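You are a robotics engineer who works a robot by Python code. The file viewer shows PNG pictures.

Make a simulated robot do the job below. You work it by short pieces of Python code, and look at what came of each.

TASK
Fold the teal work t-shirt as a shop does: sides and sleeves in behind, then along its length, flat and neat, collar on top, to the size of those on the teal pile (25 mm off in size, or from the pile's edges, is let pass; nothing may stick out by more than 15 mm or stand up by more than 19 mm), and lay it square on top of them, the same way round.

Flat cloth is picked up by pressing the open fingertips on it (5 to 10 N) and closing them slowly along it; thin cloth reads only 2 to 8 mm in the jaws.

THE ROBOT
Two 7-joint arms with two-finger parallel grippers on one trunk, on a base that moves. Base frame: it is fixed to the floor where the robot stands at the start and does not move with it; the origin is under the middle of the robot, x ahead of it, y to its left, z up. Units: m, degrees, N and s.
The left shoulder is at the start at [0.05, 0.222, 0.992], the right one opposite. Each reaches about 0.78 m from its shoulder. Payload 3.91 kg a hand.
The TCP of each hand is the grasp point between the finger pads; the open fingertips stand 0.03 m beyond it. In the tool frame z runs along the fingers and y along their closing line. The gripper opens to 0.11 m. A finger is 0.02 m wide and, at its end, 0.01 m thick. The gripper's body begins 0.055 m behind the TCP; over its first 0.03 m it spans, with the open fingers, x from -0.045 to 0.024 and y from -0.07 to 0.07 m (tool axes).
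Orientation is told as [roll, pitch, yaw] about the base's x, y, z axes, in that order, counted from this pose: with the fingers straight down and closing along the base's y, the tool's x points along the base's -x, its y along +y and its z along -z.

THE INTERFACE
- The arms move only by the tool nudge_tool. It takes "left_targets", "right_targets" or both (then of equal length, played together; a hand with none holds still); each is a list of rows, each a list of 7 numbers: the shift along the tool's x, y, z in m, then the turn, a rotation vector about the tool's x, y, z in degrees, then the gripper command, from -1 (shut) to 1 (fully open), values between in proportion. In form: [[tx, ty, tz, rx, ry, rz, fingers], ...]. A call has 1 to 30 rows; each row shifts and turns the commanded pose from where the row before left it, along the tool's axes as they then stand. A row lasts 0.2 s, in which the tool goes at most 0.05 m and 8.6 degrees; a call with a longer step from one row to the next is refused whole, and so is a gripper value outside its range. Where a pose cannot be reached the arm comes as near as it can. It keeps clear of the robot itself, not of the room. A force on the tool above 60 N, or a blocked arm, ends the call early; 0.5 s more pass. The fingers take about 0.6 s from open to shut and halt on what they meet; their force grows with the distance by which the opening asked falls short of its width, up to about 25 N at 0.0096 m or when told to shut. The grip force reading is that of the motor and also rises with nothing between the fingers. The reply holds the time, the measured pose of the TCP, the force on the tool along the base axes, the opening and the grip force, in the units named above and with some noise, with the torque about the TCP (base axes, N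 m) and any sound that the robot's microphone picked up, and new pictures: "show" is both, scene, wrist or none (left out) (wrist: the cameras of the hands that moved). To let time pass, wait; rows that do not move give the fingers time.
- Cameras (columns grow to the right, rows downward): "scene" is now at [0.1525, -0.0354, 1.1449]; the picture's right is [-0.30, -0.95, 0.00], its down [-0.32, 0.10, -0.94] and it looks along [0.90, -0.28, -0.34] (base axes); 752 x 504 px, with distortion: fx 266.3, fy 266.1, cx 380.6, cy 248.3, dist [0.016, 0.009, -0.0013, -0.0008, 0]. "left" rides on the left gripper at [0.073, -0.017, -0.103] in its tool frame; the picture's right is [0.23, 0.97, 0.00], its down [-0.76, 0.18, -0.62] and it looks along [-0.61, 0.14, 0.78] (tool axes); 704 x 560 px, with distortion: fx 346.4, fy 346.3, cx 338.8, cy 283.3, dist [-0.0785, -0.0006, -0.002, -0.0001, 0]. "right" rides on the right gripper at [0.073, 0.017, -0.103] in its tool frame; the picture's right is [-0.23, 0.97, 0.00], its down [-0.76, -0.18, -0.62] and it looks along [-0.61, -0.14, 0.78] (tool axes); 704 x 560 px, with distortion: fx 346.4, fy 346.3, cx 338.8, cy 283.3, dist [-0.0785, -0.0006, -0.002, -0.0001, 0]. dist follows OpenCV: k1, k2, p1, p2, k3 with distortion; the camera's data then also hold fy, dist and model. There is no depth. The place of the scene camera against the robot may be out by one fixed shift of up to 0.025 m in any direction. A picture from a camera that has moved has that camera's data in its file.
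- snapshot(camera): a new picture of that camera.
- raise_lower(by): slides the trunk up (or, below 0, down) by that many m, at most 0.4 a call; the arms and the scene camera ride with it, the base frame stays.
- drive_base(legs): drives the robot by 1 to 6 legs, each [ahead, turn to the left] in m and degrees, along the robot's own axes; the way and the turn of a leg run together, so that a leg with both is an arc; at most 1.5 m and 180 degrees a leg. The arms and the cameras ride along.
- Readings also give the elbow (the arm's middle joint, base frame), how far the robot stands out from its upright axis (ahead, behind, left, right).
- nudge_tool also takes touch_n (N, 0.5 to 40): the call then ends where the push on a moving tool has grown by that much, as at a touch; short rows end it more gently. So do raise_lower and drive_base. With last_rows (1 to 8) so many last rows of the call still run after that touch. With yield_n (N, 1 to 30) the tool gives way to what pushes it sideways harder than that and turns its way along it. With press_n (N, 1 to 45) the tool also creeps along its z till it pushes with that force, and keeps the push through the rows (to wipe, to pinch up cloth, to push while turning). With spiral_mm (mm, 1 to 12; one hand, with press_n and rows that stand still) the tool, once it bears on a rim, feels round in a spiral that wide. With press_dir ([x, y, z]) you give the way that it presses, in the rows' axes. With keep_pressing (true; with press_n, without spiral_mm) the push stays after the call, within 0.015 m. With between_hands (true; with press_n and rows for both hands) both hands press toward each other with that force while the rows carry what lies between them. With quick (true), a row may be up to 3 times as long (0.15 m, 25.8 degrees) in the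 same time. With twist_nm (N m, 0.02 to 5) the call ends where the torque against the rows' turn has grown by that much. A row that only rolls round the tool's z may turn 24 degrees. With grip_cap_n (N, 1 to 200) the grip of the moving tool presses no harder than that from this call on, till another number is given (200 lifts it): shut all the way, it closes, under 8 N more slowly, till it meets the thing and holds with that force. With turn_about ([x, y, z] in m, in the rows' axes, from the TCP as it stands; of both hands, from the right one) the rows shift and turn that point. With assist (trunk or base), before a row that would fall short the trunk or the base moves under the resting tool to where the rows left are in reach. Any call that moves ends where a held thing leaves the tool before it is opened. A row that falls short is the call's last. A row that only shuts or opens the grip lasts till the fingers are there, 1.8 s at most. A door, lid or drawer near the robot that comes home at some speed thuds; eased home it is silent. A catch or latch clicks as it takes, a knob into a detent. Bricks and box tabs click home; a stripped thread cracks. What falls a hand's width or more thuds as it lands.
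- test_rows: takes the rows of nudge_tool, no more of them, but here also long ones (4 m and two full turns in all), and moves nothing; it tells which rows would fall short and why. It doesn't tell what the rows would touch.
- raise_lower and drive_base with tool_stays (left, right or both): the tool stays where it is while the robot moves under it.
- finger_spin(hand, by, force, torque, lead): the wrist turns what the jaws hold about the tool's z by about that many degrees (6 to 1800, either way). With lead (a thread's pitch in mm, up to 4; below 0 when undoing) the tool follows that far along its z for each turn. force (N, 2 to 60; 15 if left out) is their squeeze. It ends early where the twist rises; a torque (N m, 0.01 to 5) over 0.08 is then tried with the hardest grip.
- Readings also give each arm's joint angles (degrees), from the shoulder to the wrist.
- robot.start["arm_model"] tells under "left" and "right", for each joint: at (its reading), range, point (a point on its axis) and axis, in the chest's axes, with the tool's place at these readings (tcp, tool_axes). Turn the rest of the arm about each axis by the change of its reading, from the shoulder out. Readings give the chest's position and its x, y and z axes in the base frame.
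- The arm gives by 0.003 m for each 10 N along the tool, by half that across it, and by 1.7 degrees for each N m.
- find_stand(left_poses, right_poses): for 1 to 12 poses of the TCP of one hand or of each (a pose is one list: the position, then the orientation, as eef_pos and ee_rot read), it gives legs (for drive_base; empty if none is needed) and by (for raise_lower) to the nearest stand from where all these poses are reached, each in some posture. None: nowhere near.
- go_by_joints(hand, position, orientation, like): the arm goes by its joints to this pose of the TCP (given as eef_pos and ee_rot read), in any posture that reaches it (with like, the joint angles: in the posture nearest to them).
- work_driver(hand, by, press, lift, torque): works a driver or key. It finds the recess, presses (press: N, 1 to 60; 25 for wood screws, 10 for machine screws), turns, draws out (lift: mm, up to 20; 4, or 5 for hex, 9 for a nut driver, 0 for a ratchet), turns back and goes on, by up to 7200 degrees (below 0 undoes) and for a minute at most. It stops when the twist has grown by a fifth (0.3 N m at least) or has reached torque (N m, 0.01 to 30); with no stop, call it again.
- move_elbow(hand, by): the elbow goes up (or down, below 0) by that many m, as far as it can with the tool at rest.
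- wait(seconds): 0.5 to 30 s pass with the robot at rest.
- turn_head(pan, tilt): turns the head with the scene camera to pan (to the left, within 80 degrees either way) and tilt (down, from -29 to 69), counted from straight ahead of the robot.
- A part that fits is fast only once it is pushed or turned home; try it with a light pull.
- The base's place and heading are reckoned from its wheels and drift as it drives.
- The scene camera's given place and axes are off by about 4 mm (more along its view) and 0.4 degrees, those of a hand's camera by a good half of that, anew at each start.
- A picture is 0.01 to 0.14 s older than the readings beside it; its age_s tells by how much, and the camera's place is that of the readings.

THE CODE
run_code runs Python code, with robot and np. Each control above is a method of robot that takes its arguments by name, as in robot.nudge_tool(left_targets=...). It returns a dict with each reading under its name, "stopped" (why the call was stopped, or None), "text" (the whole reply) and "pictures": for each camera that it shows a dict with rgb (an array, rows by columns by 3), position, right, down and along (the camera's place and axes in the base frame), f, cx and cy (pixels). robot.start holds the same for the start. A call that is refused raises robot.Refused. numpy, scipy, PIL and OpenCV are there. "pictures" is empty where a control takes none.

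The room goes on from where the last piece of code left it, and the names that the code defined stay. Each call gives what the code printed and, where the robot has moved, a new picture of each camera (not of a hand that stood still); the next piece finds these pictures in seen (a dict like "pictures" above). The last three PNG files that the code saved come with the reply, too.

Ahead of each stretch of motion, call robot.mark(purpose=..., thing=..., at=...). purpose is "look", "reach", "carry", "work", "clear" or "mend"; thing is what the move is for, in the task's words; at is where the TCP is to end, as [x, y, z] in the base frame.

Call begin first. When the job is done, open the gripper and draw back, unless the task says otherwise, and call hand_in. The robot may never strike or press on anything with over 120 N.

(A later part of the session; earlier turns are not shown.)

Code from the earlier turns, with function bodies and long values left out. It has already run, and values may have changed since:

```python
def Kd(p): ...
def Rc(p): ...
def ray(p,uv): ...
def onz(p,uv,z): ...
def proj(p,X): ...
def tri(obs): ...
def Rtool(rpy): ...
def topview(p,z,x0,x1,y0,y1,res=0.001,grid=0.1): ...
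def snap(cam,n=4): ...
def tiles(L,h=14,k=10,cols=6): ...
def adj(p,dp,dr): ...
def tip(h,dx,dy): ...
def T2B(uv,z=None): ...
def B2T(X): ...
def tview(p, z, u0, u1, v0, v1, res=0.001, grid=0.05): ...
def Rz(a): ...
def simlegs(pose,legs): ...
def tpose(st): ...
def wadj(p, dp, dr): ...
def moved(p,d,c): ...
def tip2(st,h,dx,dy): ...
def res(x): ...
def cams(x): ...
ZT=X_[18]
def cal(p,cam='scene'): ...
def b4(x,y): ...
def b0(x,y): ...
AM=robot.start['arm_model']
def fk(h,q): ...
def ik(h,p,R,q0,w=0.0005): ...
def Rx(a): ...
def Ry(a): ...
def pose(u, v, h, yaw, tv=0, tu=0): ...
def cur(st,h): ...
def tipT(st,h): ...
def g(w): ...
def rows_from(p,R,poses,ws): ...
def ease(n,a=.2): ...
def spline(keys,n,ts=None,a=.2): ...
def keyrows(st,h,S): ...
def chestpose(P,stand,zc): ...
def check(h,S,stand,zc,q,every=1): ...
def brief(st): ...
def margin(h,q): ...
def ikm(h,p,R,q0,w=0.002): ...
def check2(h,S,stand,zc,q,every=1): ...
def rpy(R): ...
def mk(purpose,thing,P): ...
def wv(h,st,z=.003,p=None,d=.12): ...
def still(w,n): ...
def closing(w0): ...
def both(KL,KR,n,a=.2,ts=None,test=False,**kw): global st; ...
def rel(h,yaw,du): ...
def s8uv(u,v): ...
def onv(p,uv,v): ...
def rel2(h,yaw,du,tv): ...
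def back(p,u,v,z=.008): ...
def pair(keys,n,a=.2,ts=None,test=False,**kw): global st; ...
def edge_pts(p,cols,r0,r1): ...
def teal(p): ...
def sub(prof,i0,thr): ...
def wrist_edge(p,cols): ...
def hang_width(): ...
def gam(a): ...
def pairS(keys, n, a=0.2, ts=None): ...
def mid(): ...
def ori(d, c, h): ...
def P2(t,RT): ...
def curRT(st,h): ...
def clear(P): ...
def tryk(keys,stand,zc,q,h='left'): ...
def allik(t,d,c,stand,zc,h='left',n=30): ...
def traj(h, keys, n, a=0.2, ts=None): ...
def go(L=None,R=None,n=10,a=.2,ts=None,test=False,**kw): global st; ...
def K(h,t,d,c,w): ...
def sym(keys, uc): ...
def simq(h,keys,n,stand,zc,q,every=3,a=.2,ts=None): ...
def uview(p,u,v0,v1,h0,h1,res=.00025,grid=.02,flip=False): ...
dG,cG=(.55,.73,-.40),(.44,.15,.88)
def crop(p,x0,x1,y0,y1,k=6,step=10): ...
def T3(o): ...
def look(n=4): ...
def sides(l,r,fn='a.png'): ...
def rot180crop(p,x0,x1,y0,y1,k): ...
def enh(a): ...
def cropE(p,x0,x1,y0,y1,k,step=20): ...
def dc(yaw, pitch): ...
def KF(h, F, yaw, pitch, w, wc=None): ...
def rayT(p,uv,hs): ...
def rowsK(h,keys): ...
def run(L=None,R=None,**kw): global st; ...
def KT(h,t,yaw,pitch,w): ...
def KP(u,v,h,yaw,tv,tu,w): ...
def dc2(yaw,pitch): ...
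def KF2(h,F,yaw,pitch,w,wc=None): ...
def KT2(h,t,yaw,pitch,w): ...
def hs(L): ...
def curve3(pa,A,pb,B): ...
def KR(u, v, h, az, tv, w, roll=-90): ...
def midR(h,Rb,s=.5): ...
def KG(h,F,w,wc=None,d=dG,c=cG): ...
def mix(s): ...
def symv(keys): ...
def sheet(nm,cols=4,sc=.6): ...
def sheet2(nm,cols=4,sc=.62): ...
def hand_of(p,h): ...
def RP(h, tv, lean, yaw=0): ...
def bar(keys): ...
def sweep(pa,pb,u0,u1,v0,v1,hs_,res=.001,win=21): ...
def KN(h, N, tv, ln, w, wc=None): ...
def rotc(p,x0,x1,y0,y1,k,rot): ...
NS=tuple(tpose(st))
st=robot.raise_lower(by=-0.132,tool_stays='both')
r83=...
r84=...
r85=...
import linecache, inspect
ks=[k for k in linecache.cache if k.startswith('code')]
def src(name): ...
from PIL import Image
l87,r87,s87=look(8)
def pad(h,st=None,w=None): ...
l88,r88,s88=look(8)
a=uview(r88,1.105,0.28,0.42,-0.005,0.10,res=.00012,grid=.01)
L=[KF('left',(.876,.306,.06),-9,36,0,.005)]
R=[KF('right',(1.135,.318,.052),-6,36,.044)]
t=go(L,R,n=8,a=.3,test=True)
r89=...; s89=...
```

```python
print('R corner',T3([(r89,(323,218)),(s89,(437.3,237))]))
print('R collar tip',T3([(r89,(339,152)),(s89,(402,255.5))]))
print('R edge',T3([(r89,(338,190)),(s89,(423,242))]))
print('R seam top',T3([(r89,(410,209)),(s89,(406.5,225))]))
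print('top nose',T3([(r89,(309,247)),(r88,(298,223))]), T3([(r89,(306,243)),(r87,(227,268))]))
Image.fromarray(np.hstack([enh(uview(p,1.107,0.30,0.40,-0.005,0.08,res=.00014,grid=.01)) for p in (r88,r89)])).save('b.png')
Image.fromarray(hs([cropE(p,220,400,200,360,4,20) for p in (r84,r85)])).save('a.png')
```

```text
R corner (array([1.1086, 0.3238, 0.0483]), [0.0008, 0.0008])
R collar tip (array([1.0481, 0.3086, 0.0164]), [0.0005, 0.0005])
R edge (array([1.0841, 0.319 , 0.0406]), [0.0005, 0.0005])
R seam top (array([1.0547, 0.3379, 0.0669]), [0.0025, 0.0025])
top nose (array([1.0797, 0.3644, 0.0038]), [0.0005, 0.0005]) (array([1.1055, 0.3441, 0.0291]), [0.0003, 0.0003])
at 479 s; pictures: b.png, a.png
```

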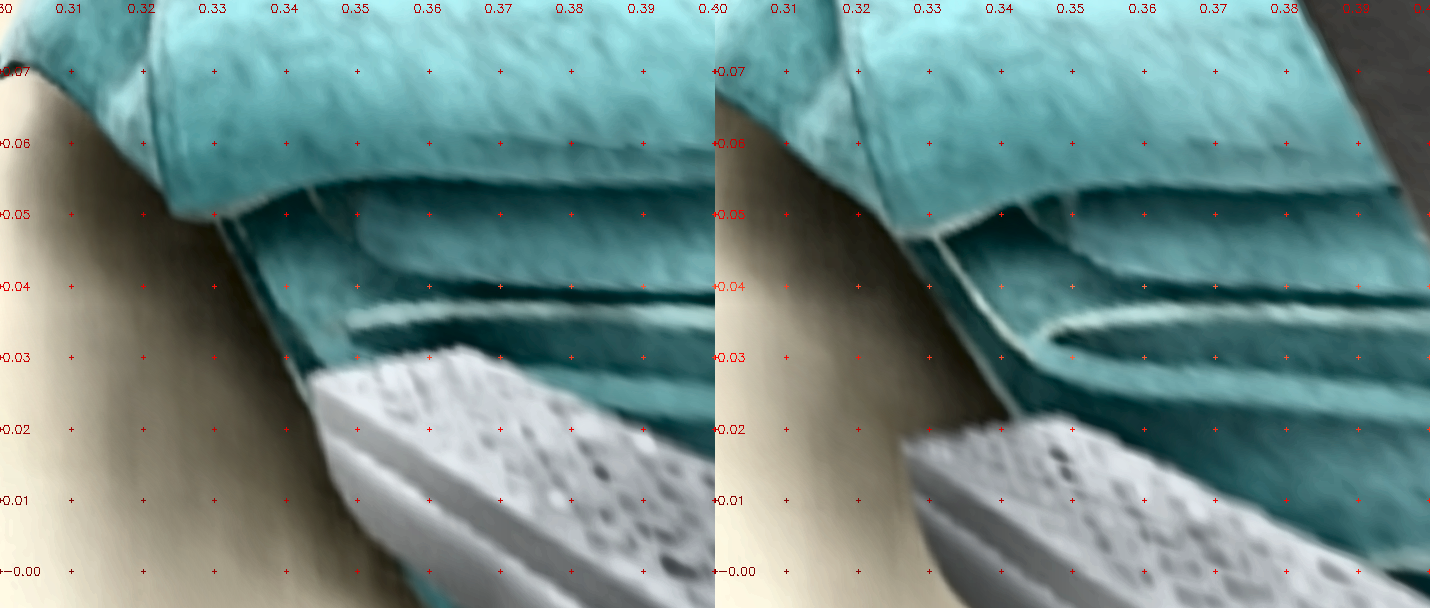

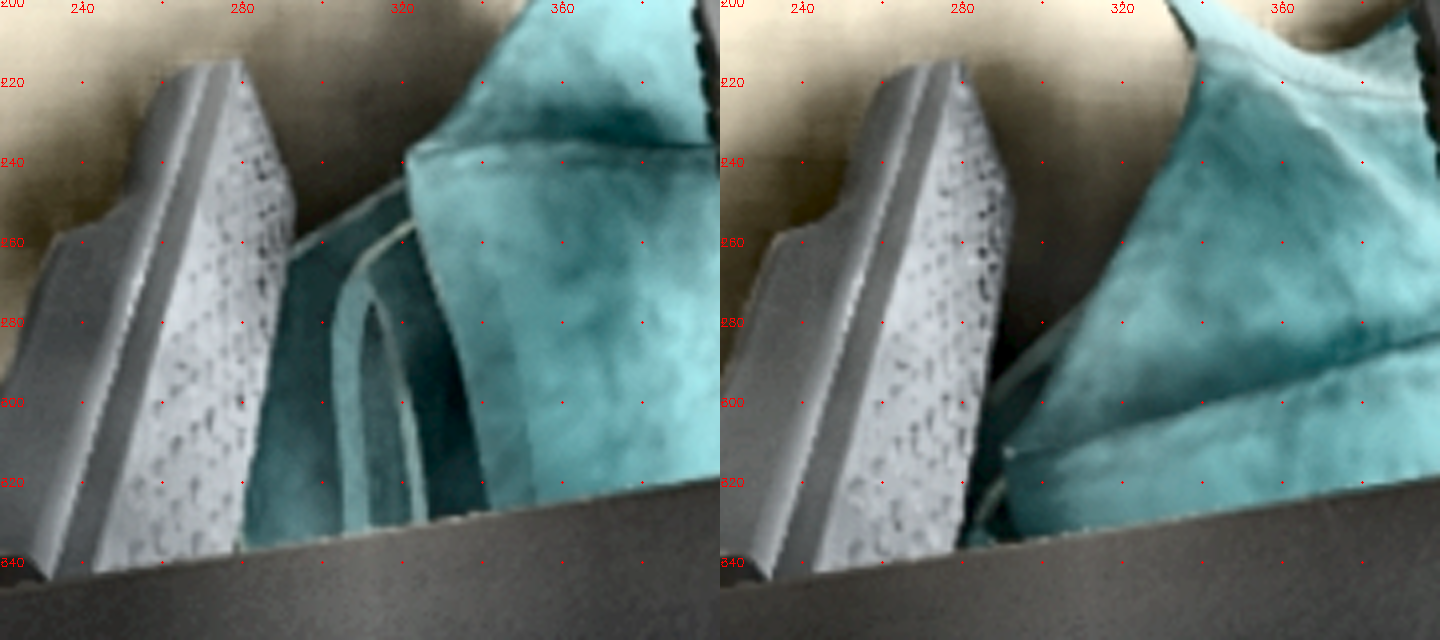

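```python
R=[KF('right',(1.108,.317,.034),-4,36,.058),KF('right',(1.079,.317,.018),-3,36,.064),KF('right',(1.077,.3265,.018),-3,36,.064)]
ts=[0,3,6,9]
t=go(None,R,n=11,a=.2,ts=ts,test=True); print(t)
if 'every row' in t:
    mk('reach','right shoulder corner of the teal work t-shirt',P2(*R[-1][:2]))
    go(None,R,n=11,a=.2,ts=ts)
    l90,r90,s90=look(8)
    Image.fromarray(cropE(r90,200,480,130,370,5,10)).save('a.png')
    Image.fromarray(cropE(s90,255,485,125,285,6,10)).save('b.png')
    print(pad('right'))
```

```text
right_targets max step 0.013 0.8
every row is in reach
t 481.5 stopped None stand [ 0.9941 -0.1339 89.1803] chest z 1.1007
left tip [0.8779 0.306  0.0619] F [-1.3231 -0.1715  1.8   ] w 0.0048 4.6 [48.5, 49.2, -51.7, 92.5, -65.7, 73.5, -160.6]
right tip [1.0581 0.3249 0.0436] F [ 1.4464 -1.5962  2.2   ] w 0.0647 0.5 [41.4, 35.6, -41.6, 90.9, -82.2, 74.2, -150.9]
["right joints allow a turn about the tool's z of: [330.0, -20.0]"]
{1: array([[1.0385, 0.334 , 0.0697],
       [1.0395, 0.314 , 0.0697],
       [1.0707, 0.3357, 0.0934],
       [1.0717, 0.3157, 0.0934]]), -1: array([[1.0767, 0.3358, 0.0175],
       [1.0778, 0.3159, 0.0176],
       [1.1089, 0.3375, 0.0412],
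       [1.1099, 0.3175, 0.0413]])}
at 482 s; pictures: scene, right, a.png, b.png
```

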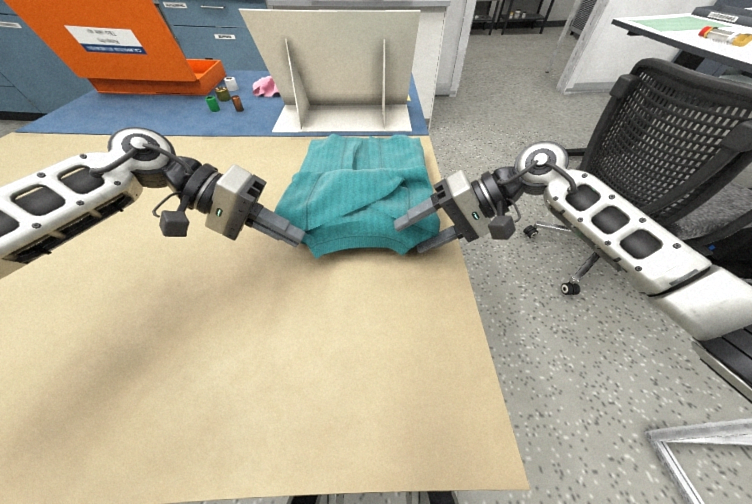

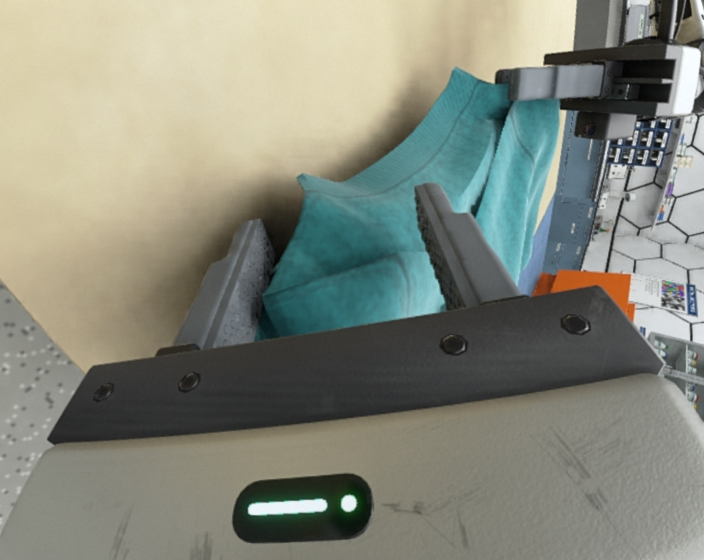

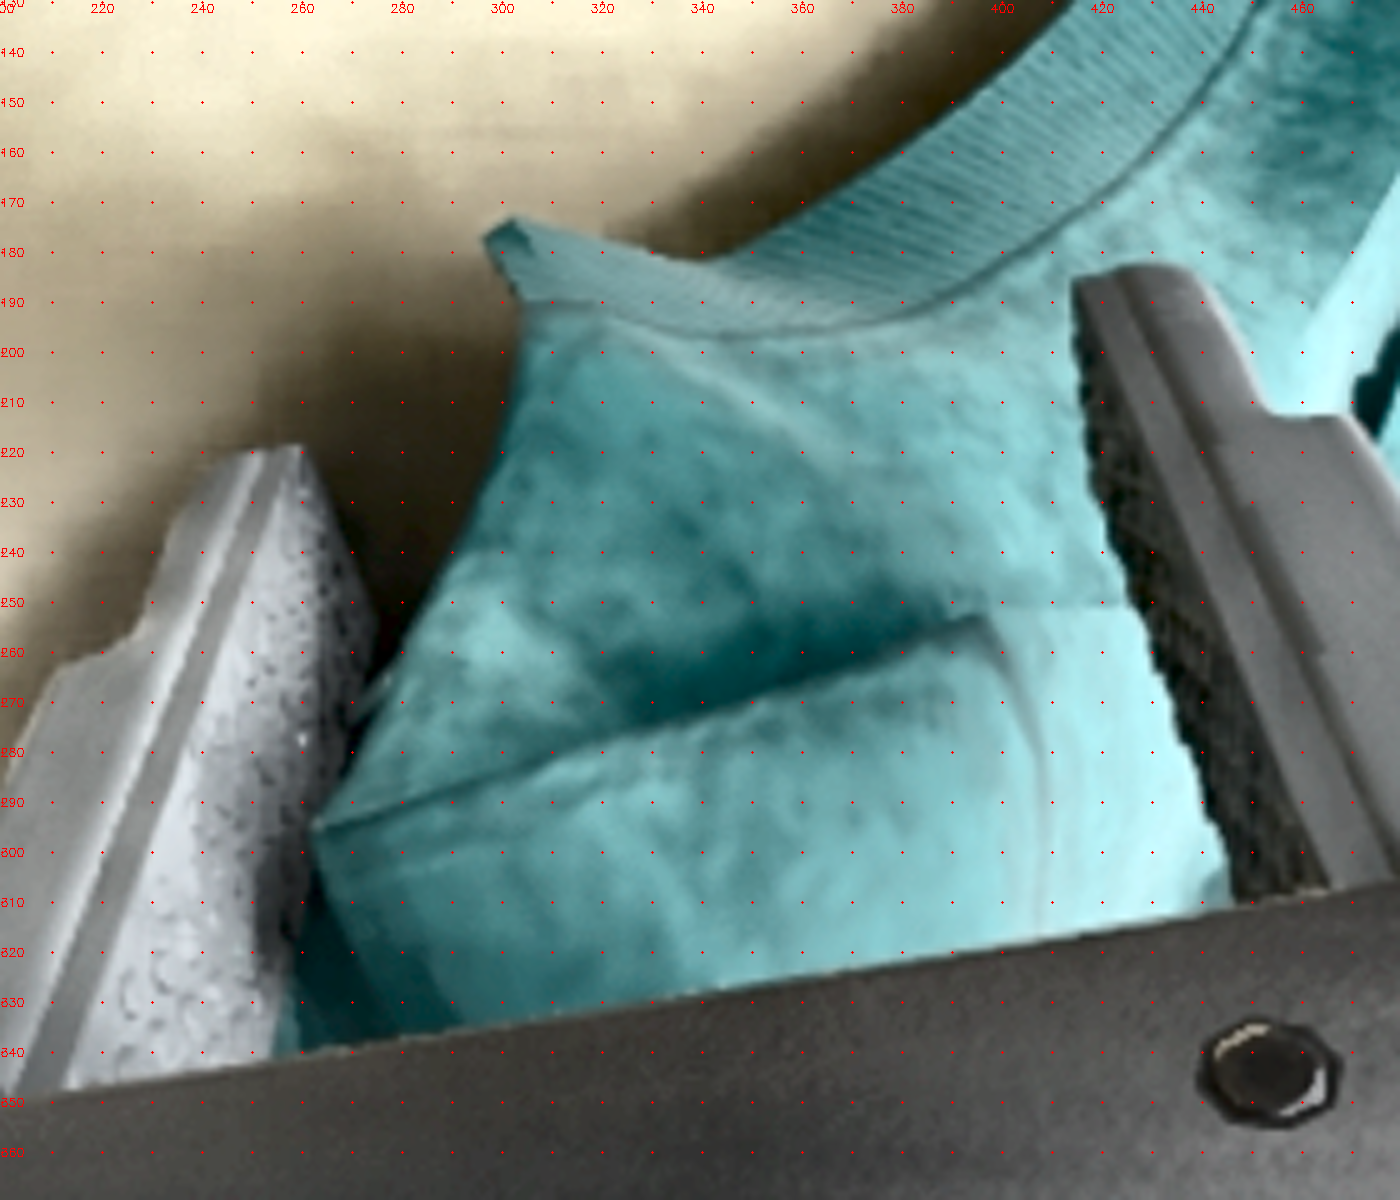

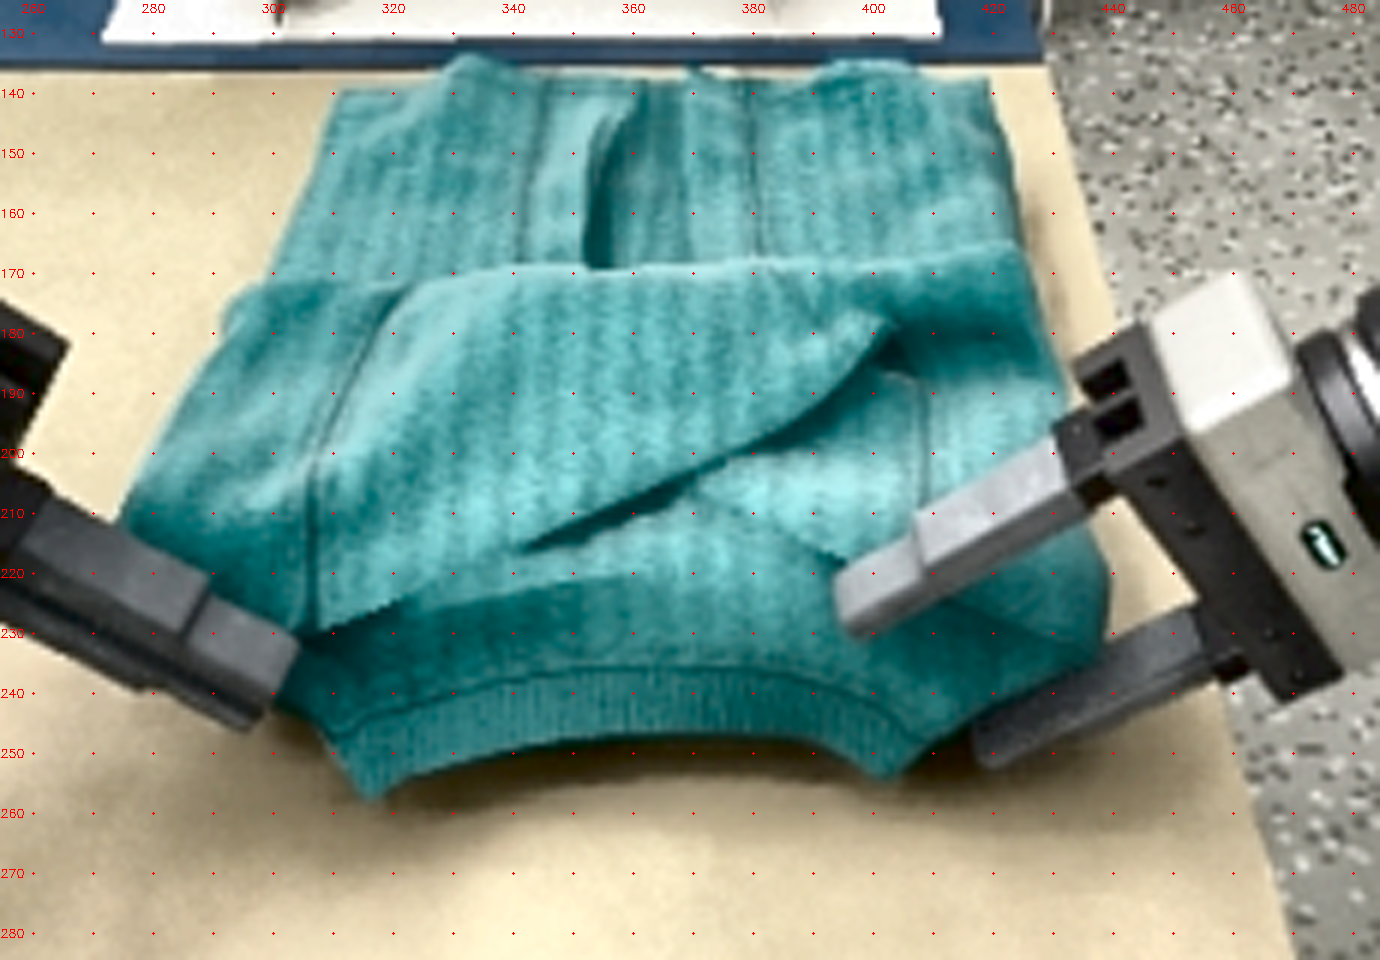

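```python
print('R corner',T3([(r90,(262.5,295)),(s90,(437.3,235.5))]))
print('R collar tip',T3([(r90,(297,176)),(s90,(402,254.3))]))
print('R edge',T3([(r90,(290,241)),(s90,(423,240.5))]))
print('R seam top',T3([(r90,(396,253)),(s90,(406.5,223.5))]))
Image.fromarray(np.hstack([enh(gam(tview(p,ZT+0.05,0.80,1.16,0.26,0.72,res=0.0005,grid=.02))) for p in (s89,s90)])).save('a.png')
```

```text
R corner (array([1.1089, 0.326 , 0.0492]), [0.0003, 0.0003])
R collar tip (array([1.0484, 0.3108, 0.0162]), [0.0001, 0.0001])
R edge (array([1.0843, 0.3208, 0.0417]), [0.0001, 0.0001])
R seam top (array([1.0547, 0.3379, 0.0684]), [0.0011, 0.0011])
at 482 s; pictures: a.png
```

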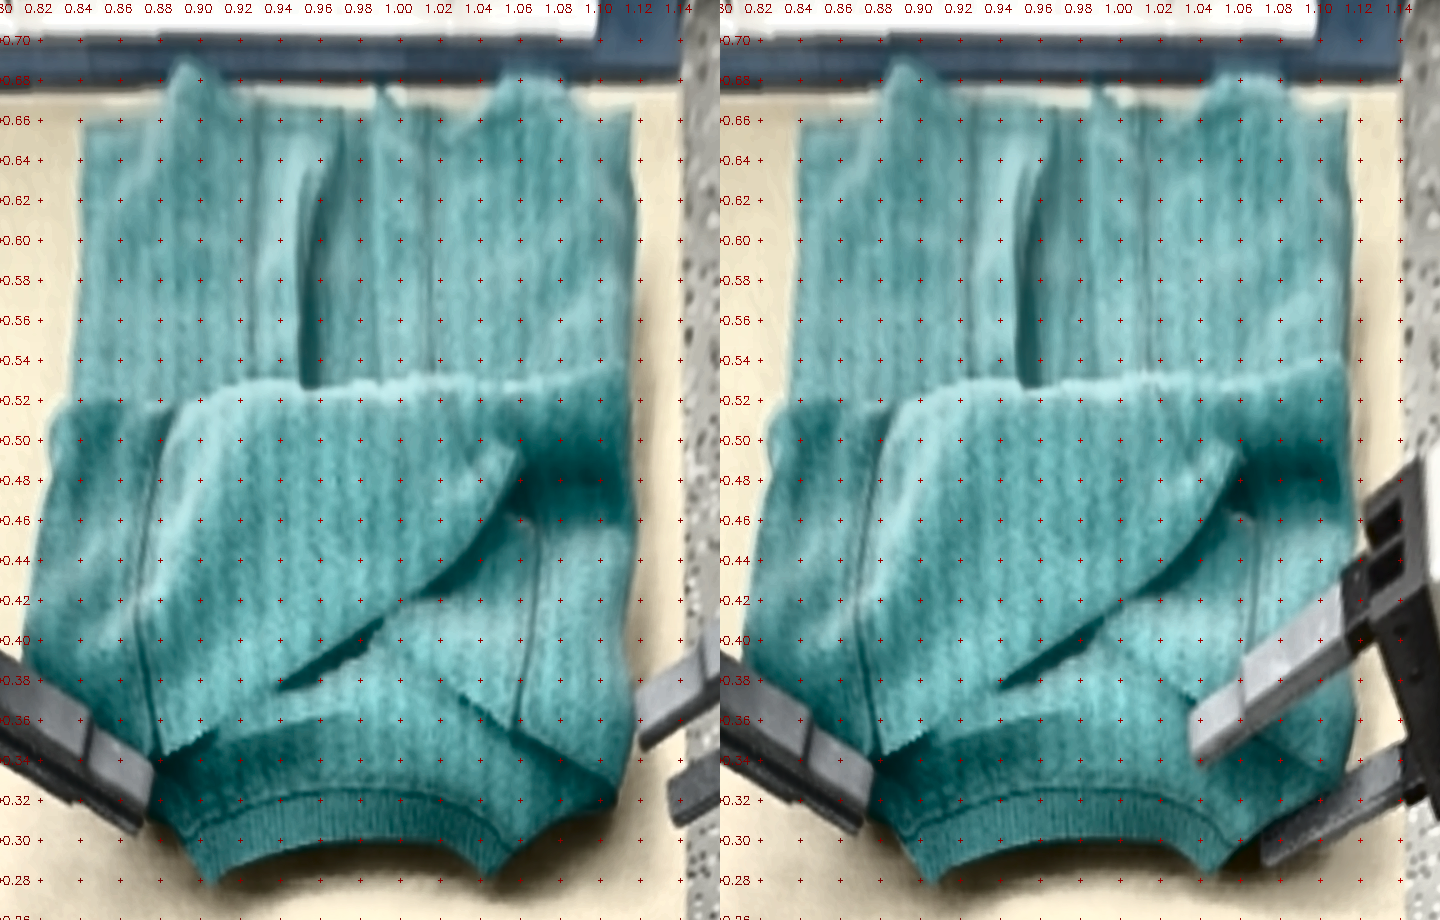

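```python
R=[KF('right',(1.077,.3258,.03),-3,36,.06),KF('right',(1.076,.326,.047),-2,36,.05),KF('right',(1.075,.330,.056),-1,36,.04)]
ts=[0,3,6,9]
t=go(None,R,n=9,a=.2,ts=ts,test=True); print(t)
if 'every row' in t:
    mk('reach','right shoulder corner of the teal work t-shirt',P2(*R[-1][:2]))
    go(None,R,n=9,a=.2,ts=ts)
    l91,r91,s91=look(8)
    Image.fromarray(cropE(r91,200,480,130,370,5,10)).save('a.png')
    Image.fromarray(cropE(s91,255,485,125,285,6,10)).save('b.png')
    print(pad('right'))
```

```text
right_targets max step 0.006 0.4
every row is in reach
t 483.9 stopped None stand [ 0.9941 -0.1339 89.1803] chest z 1.1007
left tip [0.8779 0.306  0.0619] F [-1.3231 -0.1715  2.    ] w 0.0048 5.6 [48.5, 49.2, -51.7, 92.5, -65.7, 73.5, -160.6]
right tip [1.0624 0.3306 0.072 ] F [-1.3446  0.4606  0.6   ] w 0.0418 0.1 [43.2, 36.9, -40.2, 93.3, -81.6, 74.4, -146.9]
["right joints allow a turn about the tool's z of: [320.0, -20.0]"]
{1: array([[1.05  , 0.3403, 0.089 ],
       [1.0503, 0.3203, 0.0889],
       [1.0824, 0.3407, 0.1125],
       [1.0827, 0.3207, 0.1123]]), -1: array([[1.0745, 0.3409, 0.0551],
       [1.0748, 0.3209, 0.055 ],
       [1.1069, 0.3413, 0.0786],
       [1.1072, 0.3213, 0.0785]])}
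at 484 s; pictures: scene, right, a.png, b.png
```

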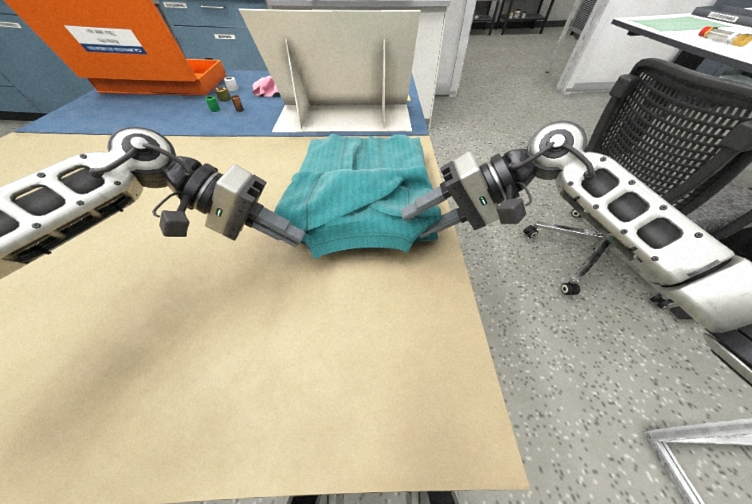

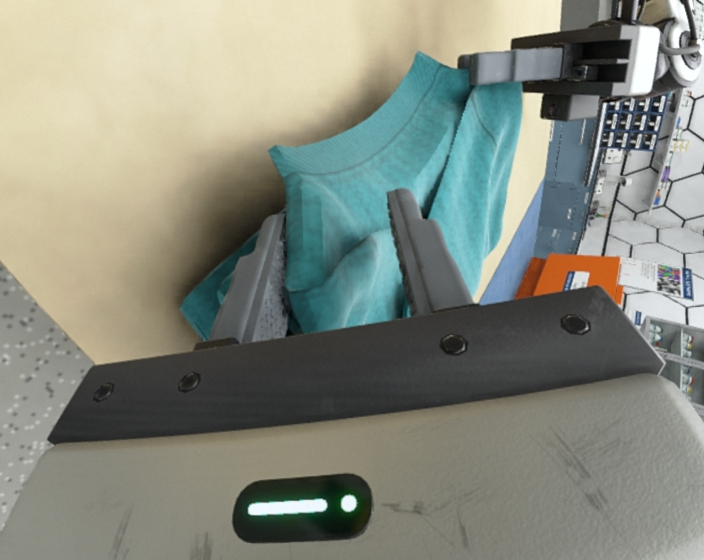

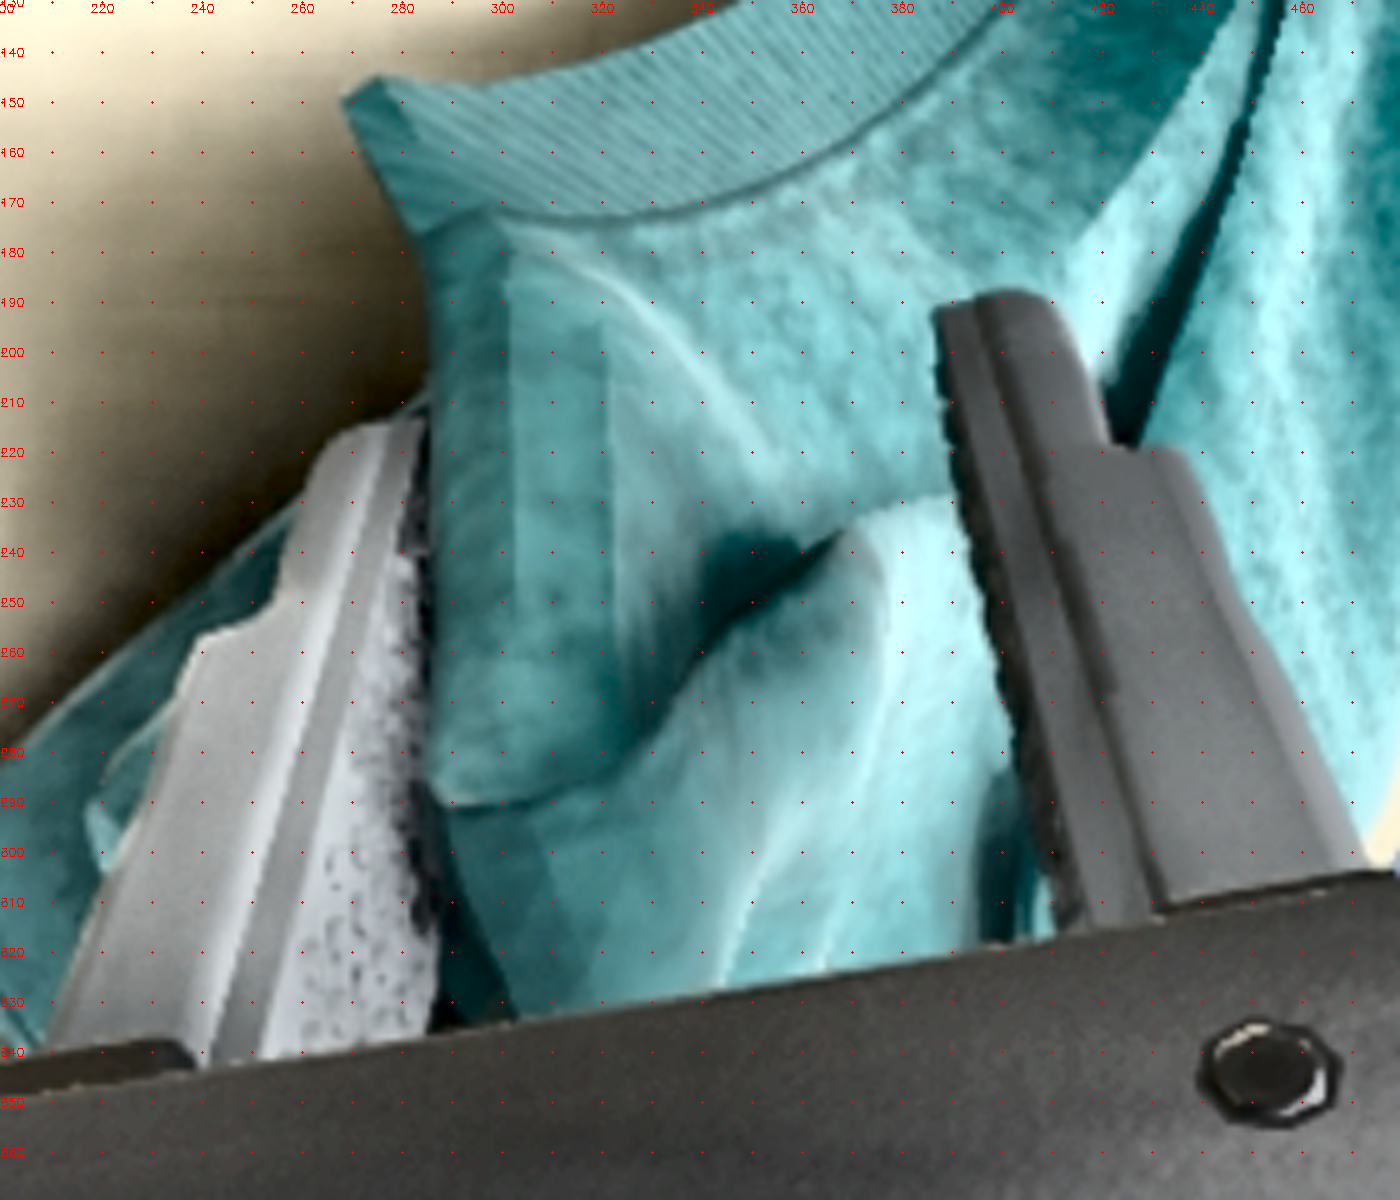

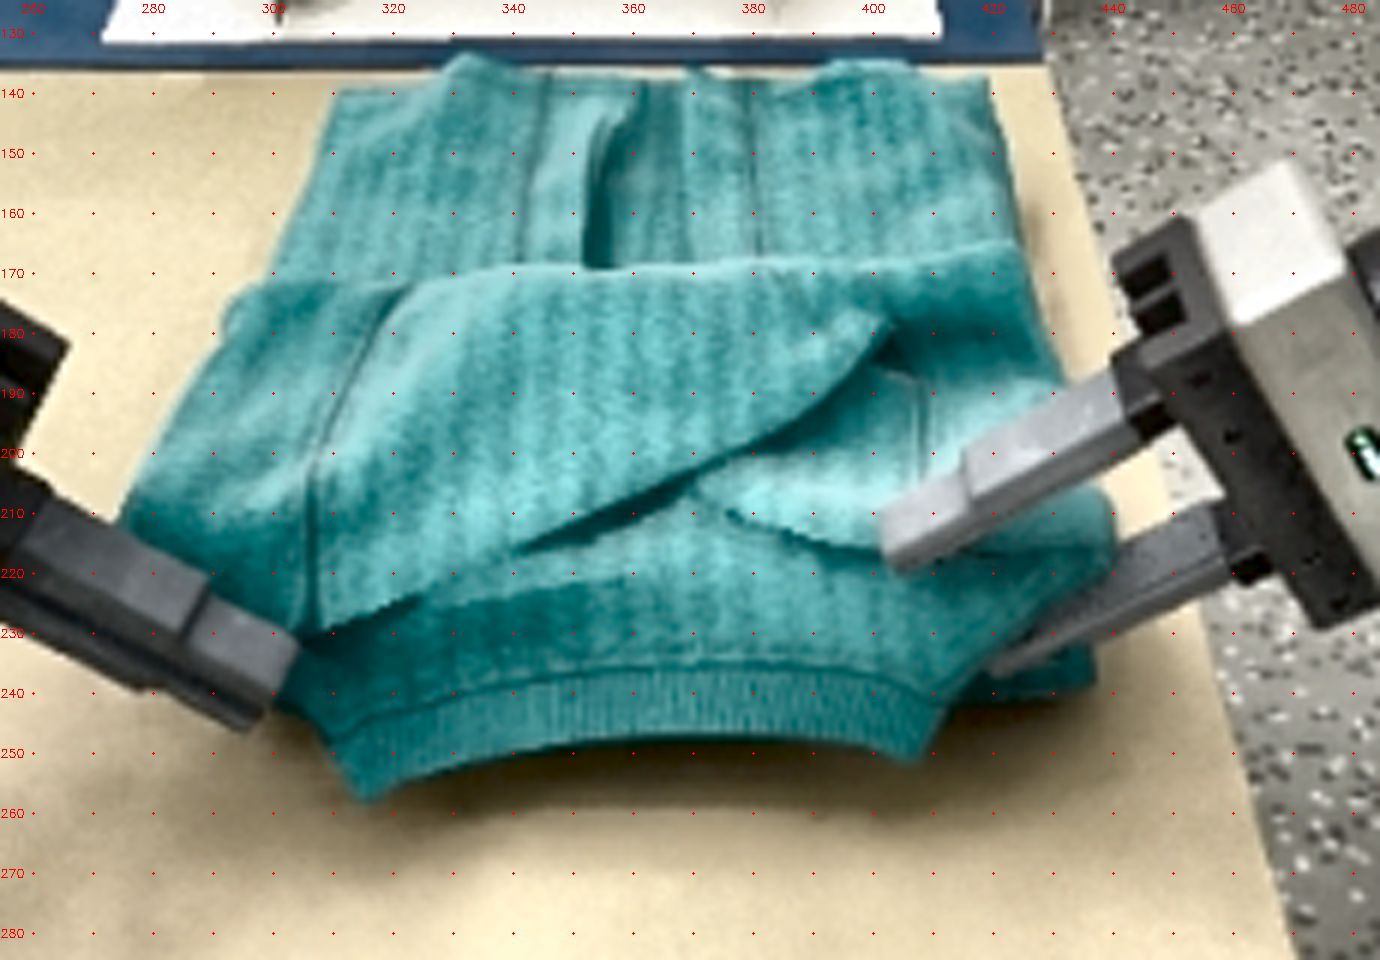

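```python
print('R corner',T3([(r91,(286,288)),(s91,(439.5,217.5))]))
print('R collar tip',T3([(r91,(268,150)),(s91,(407,251.5))]))
print('R neck',T3([(r91,(284,176)),(s91,(412,241.5))]))
print('R seam top',T3([(r91,(368,236)),(s91,(406,216.5))]))
for uv,suv in (((300,291),(436,216)),((322,284),(430,216)),((340,260),(420,216.5))): print(uv,T3([(r91,uv),(s91,suv)]))
Image.fromarray(cropE(s91,395,460,195,255,18,5)).save('b.png')
```

```text
R corner (array([1.1075, 0.3305, 0.085 ]), [0.0016, 0.0016])
R collar tip (array([1.0554, 0.3031, 0.0336]), [0.0002, 0.0002])
R neck (array([1.0636, 0.3117, 0.0491]), [0.0004, 0.0004])
R seam top (array([1.0533, 0.3428, 0.0794]), [0.0005, 0.0005])
(300, 291) (array([1.1025, 0.3357, 0.0844]), [0.0011, 0.0011])
(322, 284) (array([1.0928, 0.3386, 0.0842]), [0.0007, 0.0007])
(340, 260) (array([1.0766, 0.34  , 0.0812]), [0.0001, 0.0001])
at 484 s; pictures: b.png
```

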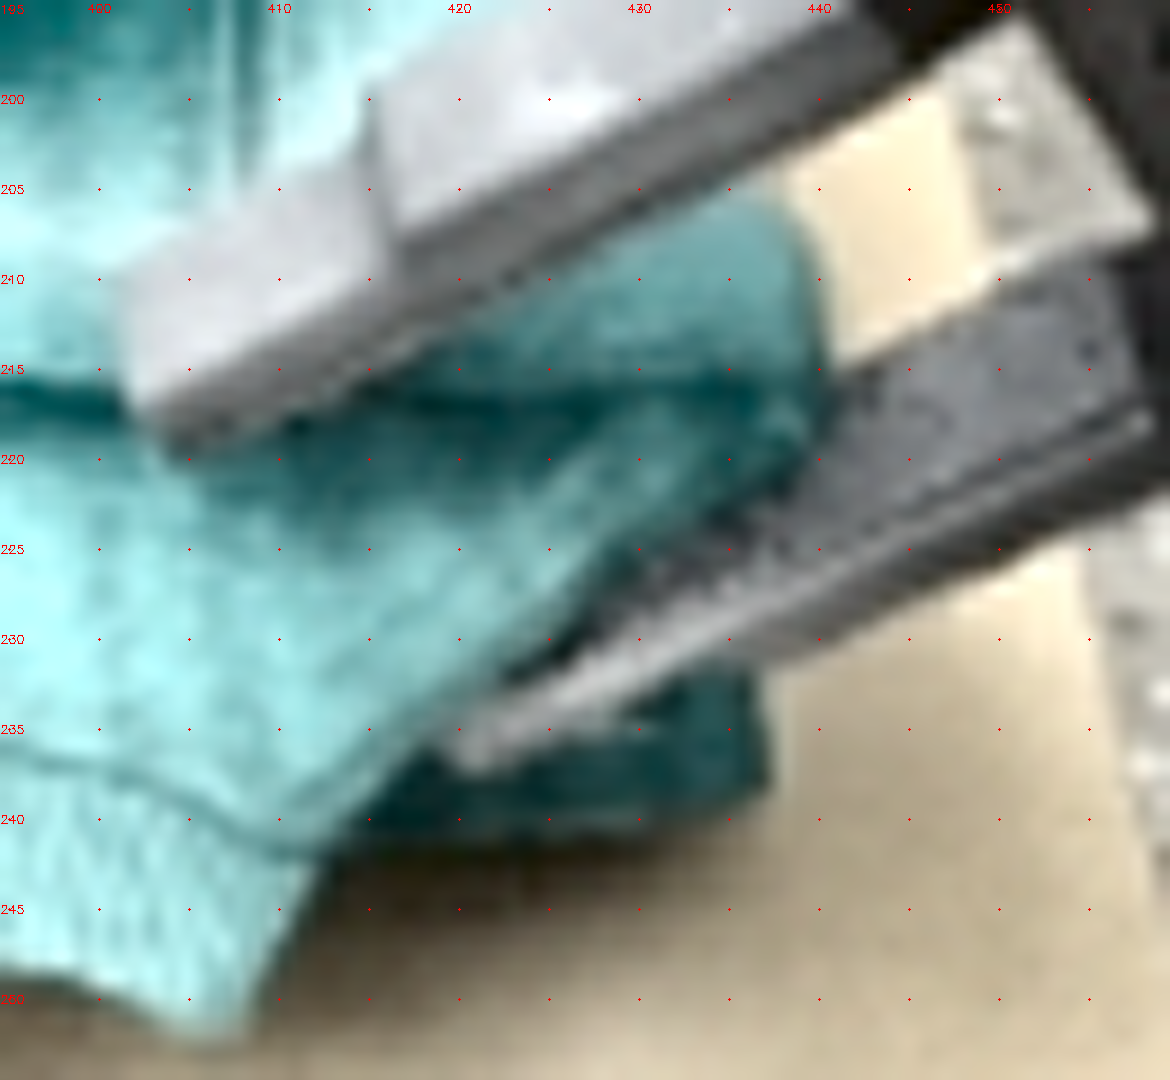

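```python
print(st['text'][:1500])
print(np.round(AM['left']['point'],3), np.round(AM['left']['tcp'],3), AM['left']['range'])
def reach(h,u,hh,d,c,zc,q0):
    q=np.array(q0,float); best=None
    for v in np.arange(.58,.72,.004):
        P=P2(np.array((u,v,hh)),ori(d,c,h))
        for _ in range(2): q,ep,er=ikm(h,*chestpose(P,NS,zc),q)
        if ep<.001 and er<.6: best=(round(v,3),np.round(q))
        else: break
    return best
q0=[70,11,-58,30,-63,32,7.]
for zc in (1.10,1.05,1.0):
    for d,c in ((dG,cG),((.4,.83,-.4),(.44,.2,.88)),((.55,.78,-.3),(.4,.08,.9))):
        print(zc,d,reach('left',.875,.075,d,c,zc,q0),reach('right',1.08,.075,d,c,zc,q0))
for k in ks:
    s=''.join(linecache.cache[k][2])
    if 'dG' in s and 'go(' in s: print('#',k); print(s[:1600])
```

```text
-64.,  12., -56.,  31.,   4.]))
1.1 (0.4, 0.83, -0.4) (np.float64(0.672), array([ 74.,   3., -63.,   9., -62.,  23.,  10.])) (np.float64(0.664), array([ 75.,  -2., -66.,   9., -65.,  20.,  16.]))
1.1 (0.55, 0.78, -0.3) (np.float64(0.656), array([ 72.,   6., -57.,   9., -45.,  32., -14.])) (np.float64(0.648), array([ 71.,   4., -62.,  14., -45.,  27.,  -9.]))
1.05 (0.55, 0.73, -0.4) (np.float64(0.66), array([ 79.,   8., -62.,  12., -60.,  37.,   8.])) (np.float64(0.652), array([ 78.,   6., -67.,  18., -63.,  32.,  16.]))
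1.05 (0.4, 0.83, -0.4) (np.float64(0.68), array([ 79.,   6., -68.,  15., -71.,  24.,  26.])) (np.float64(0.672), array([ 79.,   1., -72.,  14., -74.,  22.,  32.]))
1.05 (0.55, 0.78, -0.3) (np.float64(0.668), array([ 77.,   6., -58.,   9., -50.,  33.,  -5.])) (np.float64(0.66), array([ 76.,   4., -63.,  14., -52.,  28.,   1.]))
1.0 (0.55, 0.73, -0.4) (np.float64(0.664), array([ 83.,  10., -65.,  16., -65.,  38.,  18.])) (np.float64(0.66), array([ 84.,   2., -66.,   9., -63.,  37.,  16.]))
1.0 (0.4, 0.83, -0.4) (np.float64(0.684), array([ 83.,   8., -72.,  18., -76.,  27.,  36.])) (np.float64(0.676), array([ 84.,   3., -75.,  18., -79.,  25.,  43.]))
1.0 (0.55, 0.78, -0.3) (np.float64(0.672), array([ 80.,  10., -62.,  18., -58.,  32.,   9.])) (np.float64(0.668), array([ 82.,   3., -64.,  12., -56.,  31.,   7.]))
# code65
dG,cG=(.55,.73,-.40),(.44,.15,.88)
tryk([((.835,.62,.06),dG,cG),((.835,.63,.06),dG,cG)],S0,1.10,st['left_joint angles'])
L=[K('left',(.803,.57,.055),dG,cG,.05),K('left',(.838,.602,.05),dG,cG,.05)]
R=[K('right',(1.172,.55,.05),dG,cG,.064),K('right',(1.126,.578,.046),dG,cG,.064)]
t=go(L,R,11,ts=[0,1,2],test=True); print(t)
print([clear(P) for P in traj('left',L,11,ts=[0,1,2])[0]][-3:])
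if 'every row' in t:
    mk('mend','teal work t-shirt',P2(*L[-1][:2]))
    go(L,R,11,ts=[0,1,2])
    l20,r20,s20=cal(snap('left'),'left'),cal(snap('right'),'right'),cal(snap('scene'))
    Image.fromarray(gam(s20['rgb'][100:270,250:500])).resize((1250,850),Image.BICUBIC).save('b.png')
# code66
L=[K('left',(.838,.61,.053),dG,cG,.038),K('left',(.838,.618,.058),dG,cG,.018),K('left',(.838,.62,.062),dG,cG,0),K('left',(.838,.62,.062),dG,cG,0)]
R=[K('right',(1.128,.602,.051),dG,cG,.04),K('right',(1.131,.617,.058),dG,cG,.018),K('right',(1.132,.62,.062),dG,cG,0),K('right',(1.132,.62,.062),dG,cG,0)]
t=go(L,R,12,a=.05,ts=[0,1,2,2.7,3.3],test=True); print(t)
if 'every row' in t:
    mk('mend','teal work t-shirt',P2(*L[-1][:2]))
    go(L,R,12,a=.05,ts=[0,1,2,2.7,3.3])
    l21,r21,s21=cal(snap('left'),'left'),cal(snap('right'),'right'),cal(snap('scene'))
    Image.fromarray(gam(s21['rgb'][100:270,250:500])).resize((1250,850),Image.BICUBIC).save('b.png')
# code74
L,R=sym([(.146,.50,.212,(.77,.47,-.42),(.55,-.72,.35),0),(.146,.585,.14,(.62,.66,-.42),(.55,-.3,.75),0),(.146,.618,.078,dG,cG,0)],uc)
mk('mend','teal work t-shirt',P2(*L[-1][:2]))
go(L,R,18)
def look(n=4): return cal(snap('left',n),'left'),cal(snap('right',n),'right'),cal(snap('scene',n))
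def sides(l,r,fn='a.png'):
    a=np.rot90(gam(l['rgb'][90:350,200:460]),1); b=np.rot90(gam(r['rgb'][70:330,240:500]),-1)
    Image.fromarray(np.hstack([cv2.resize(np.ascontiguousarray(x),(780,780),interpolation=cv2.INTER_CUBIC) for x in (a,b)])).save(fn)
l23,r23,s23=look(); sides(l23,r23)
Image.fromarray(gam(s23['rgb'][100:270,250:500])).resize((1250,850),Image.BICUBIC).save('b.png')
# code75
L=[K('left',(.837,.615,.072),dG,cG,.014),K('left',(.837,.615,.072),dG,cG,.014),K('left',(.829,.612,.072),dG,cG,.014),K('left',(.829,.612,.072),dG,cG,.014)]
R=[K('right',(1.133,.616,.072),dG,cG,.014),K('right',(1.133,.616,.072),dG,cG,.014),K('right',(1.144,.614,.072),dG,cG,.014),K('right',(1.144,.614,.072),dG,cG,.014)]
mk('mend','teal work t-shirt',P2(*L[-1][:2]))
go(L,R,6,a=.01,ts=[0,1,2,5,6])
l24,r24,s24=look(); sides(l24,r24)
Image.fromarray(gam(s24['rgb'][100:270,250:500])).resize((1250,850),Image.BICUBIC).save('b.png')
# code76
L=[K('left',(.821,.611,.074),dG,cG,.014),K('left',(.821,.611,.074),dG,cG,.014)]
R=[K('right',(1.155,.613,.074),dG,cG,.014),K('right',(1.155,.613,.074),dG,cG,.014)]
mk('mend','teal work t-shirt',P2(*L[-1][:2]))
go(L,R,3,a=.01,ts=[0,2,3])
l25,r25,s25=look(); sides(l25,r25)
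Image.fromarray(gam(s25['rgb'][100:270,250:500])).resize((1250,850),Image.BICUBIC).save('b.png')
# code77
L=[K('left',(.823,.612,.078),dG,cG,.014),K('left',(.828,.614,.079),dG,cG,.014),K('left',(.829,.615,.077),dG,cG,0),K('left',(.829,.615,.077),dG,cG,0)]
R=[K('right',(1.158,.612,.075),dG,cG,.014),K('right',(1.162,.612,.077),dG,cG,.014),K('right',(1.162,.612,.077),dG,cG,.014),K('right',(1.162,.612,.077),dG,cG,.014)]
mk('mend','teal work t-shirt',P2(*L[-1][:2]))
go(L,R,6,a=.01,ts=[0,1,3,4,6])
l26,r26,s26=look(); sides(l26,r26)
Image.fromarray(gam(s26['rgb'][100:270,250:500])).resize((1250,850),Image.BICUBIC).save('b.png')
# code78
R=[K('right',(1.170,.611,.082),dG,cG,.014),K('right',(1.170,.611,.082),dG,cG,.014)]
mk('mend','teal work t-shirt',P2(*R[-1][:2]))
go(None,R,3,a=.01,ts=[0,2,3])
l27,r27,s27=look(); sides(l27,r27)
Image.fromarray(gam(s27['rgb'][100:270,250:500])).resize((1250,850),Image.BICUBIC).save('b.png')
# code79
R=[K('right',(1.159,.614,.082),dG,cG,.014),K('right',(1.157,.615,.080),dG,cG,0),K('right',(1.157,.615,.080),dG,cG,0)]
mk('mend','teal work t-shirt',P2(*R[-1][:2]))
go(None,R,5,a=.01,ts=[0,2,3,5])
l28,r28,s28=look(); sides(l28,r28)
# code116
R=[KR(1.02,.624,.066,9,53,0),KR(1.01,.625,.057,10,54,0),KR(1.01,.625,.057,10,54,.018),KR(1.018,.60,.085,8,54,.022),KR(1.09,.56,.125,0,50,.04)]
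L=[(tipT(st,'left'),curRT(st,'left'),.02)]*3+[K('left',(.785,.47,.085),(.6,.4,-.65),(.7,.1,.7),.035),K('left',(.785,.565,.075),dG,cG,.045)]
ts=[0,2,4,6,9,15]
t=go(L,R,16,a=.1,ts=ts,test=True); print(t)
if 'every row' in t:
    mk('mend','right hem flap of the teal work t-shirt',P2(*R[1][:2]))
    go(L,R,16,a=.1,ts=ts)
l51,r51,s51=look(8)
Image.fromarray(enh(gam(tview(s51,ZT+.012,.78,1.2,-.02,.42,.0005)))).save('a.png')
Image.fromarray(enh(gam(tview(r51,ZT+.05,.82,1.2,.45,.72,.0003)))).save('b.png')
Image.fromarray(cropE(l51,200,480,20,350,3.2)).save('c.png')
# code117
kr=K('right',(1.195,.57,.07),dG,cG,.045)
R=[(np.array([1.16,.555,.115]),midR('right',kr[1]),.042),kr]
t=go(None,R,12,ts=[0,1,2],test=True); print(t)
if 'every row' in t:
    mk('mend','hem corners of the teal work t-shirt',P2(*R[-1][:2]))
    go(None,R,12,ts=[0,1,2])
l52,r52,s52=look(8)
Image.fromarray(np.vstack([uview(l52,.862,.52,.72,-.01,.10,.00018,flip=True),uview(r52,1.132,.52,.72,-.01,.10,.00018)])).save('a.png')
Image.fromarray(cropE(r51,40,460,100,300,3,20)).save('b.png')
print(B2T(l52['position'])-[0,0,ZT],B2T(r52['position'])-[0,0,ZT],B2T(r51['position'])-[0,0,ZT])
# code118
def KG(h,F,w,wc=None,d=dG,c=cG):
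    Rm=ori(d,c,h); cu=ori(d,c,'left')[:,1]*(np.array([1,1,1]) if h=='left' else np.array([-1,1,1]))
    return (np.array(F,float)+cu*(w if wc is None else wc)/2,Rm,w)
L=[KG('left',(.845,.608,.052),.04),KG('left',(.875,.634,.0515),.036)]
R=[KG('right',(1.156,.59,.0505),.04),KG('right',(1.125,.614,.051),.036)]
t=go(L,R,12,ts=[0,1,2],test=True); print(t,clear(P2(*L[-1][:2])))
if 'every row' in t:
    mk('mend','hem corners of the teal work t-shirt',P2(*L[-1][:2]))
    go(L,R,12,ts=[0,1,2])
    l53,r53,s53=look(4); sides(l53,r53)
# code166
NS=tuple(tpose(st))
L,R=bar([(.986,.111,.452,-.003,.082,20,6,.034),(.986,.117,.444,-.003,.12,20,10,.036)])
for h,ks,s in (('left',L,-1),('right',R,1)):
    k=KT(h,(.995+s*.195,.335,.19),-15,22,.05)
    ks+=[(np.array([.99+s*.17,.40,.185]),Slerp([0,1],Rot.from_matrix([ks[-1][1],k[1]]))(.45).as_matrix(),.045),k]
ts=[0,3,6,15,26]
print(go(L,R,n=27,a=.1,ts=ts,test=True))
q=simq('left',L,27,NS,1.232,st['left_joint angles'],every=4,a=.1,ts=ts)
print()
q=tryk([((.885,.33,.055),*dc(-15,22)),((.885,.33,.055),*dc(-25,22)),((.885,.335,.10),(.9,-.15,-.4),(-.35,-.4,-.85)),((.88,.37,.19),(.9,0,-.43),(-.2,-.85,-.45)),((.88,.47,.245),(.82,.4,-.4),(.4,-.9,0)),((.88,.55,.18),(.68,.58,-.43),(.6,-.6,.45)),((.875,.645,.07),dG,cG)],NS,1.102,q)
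at 484 s; pictures: none, as the robot has not moved
```

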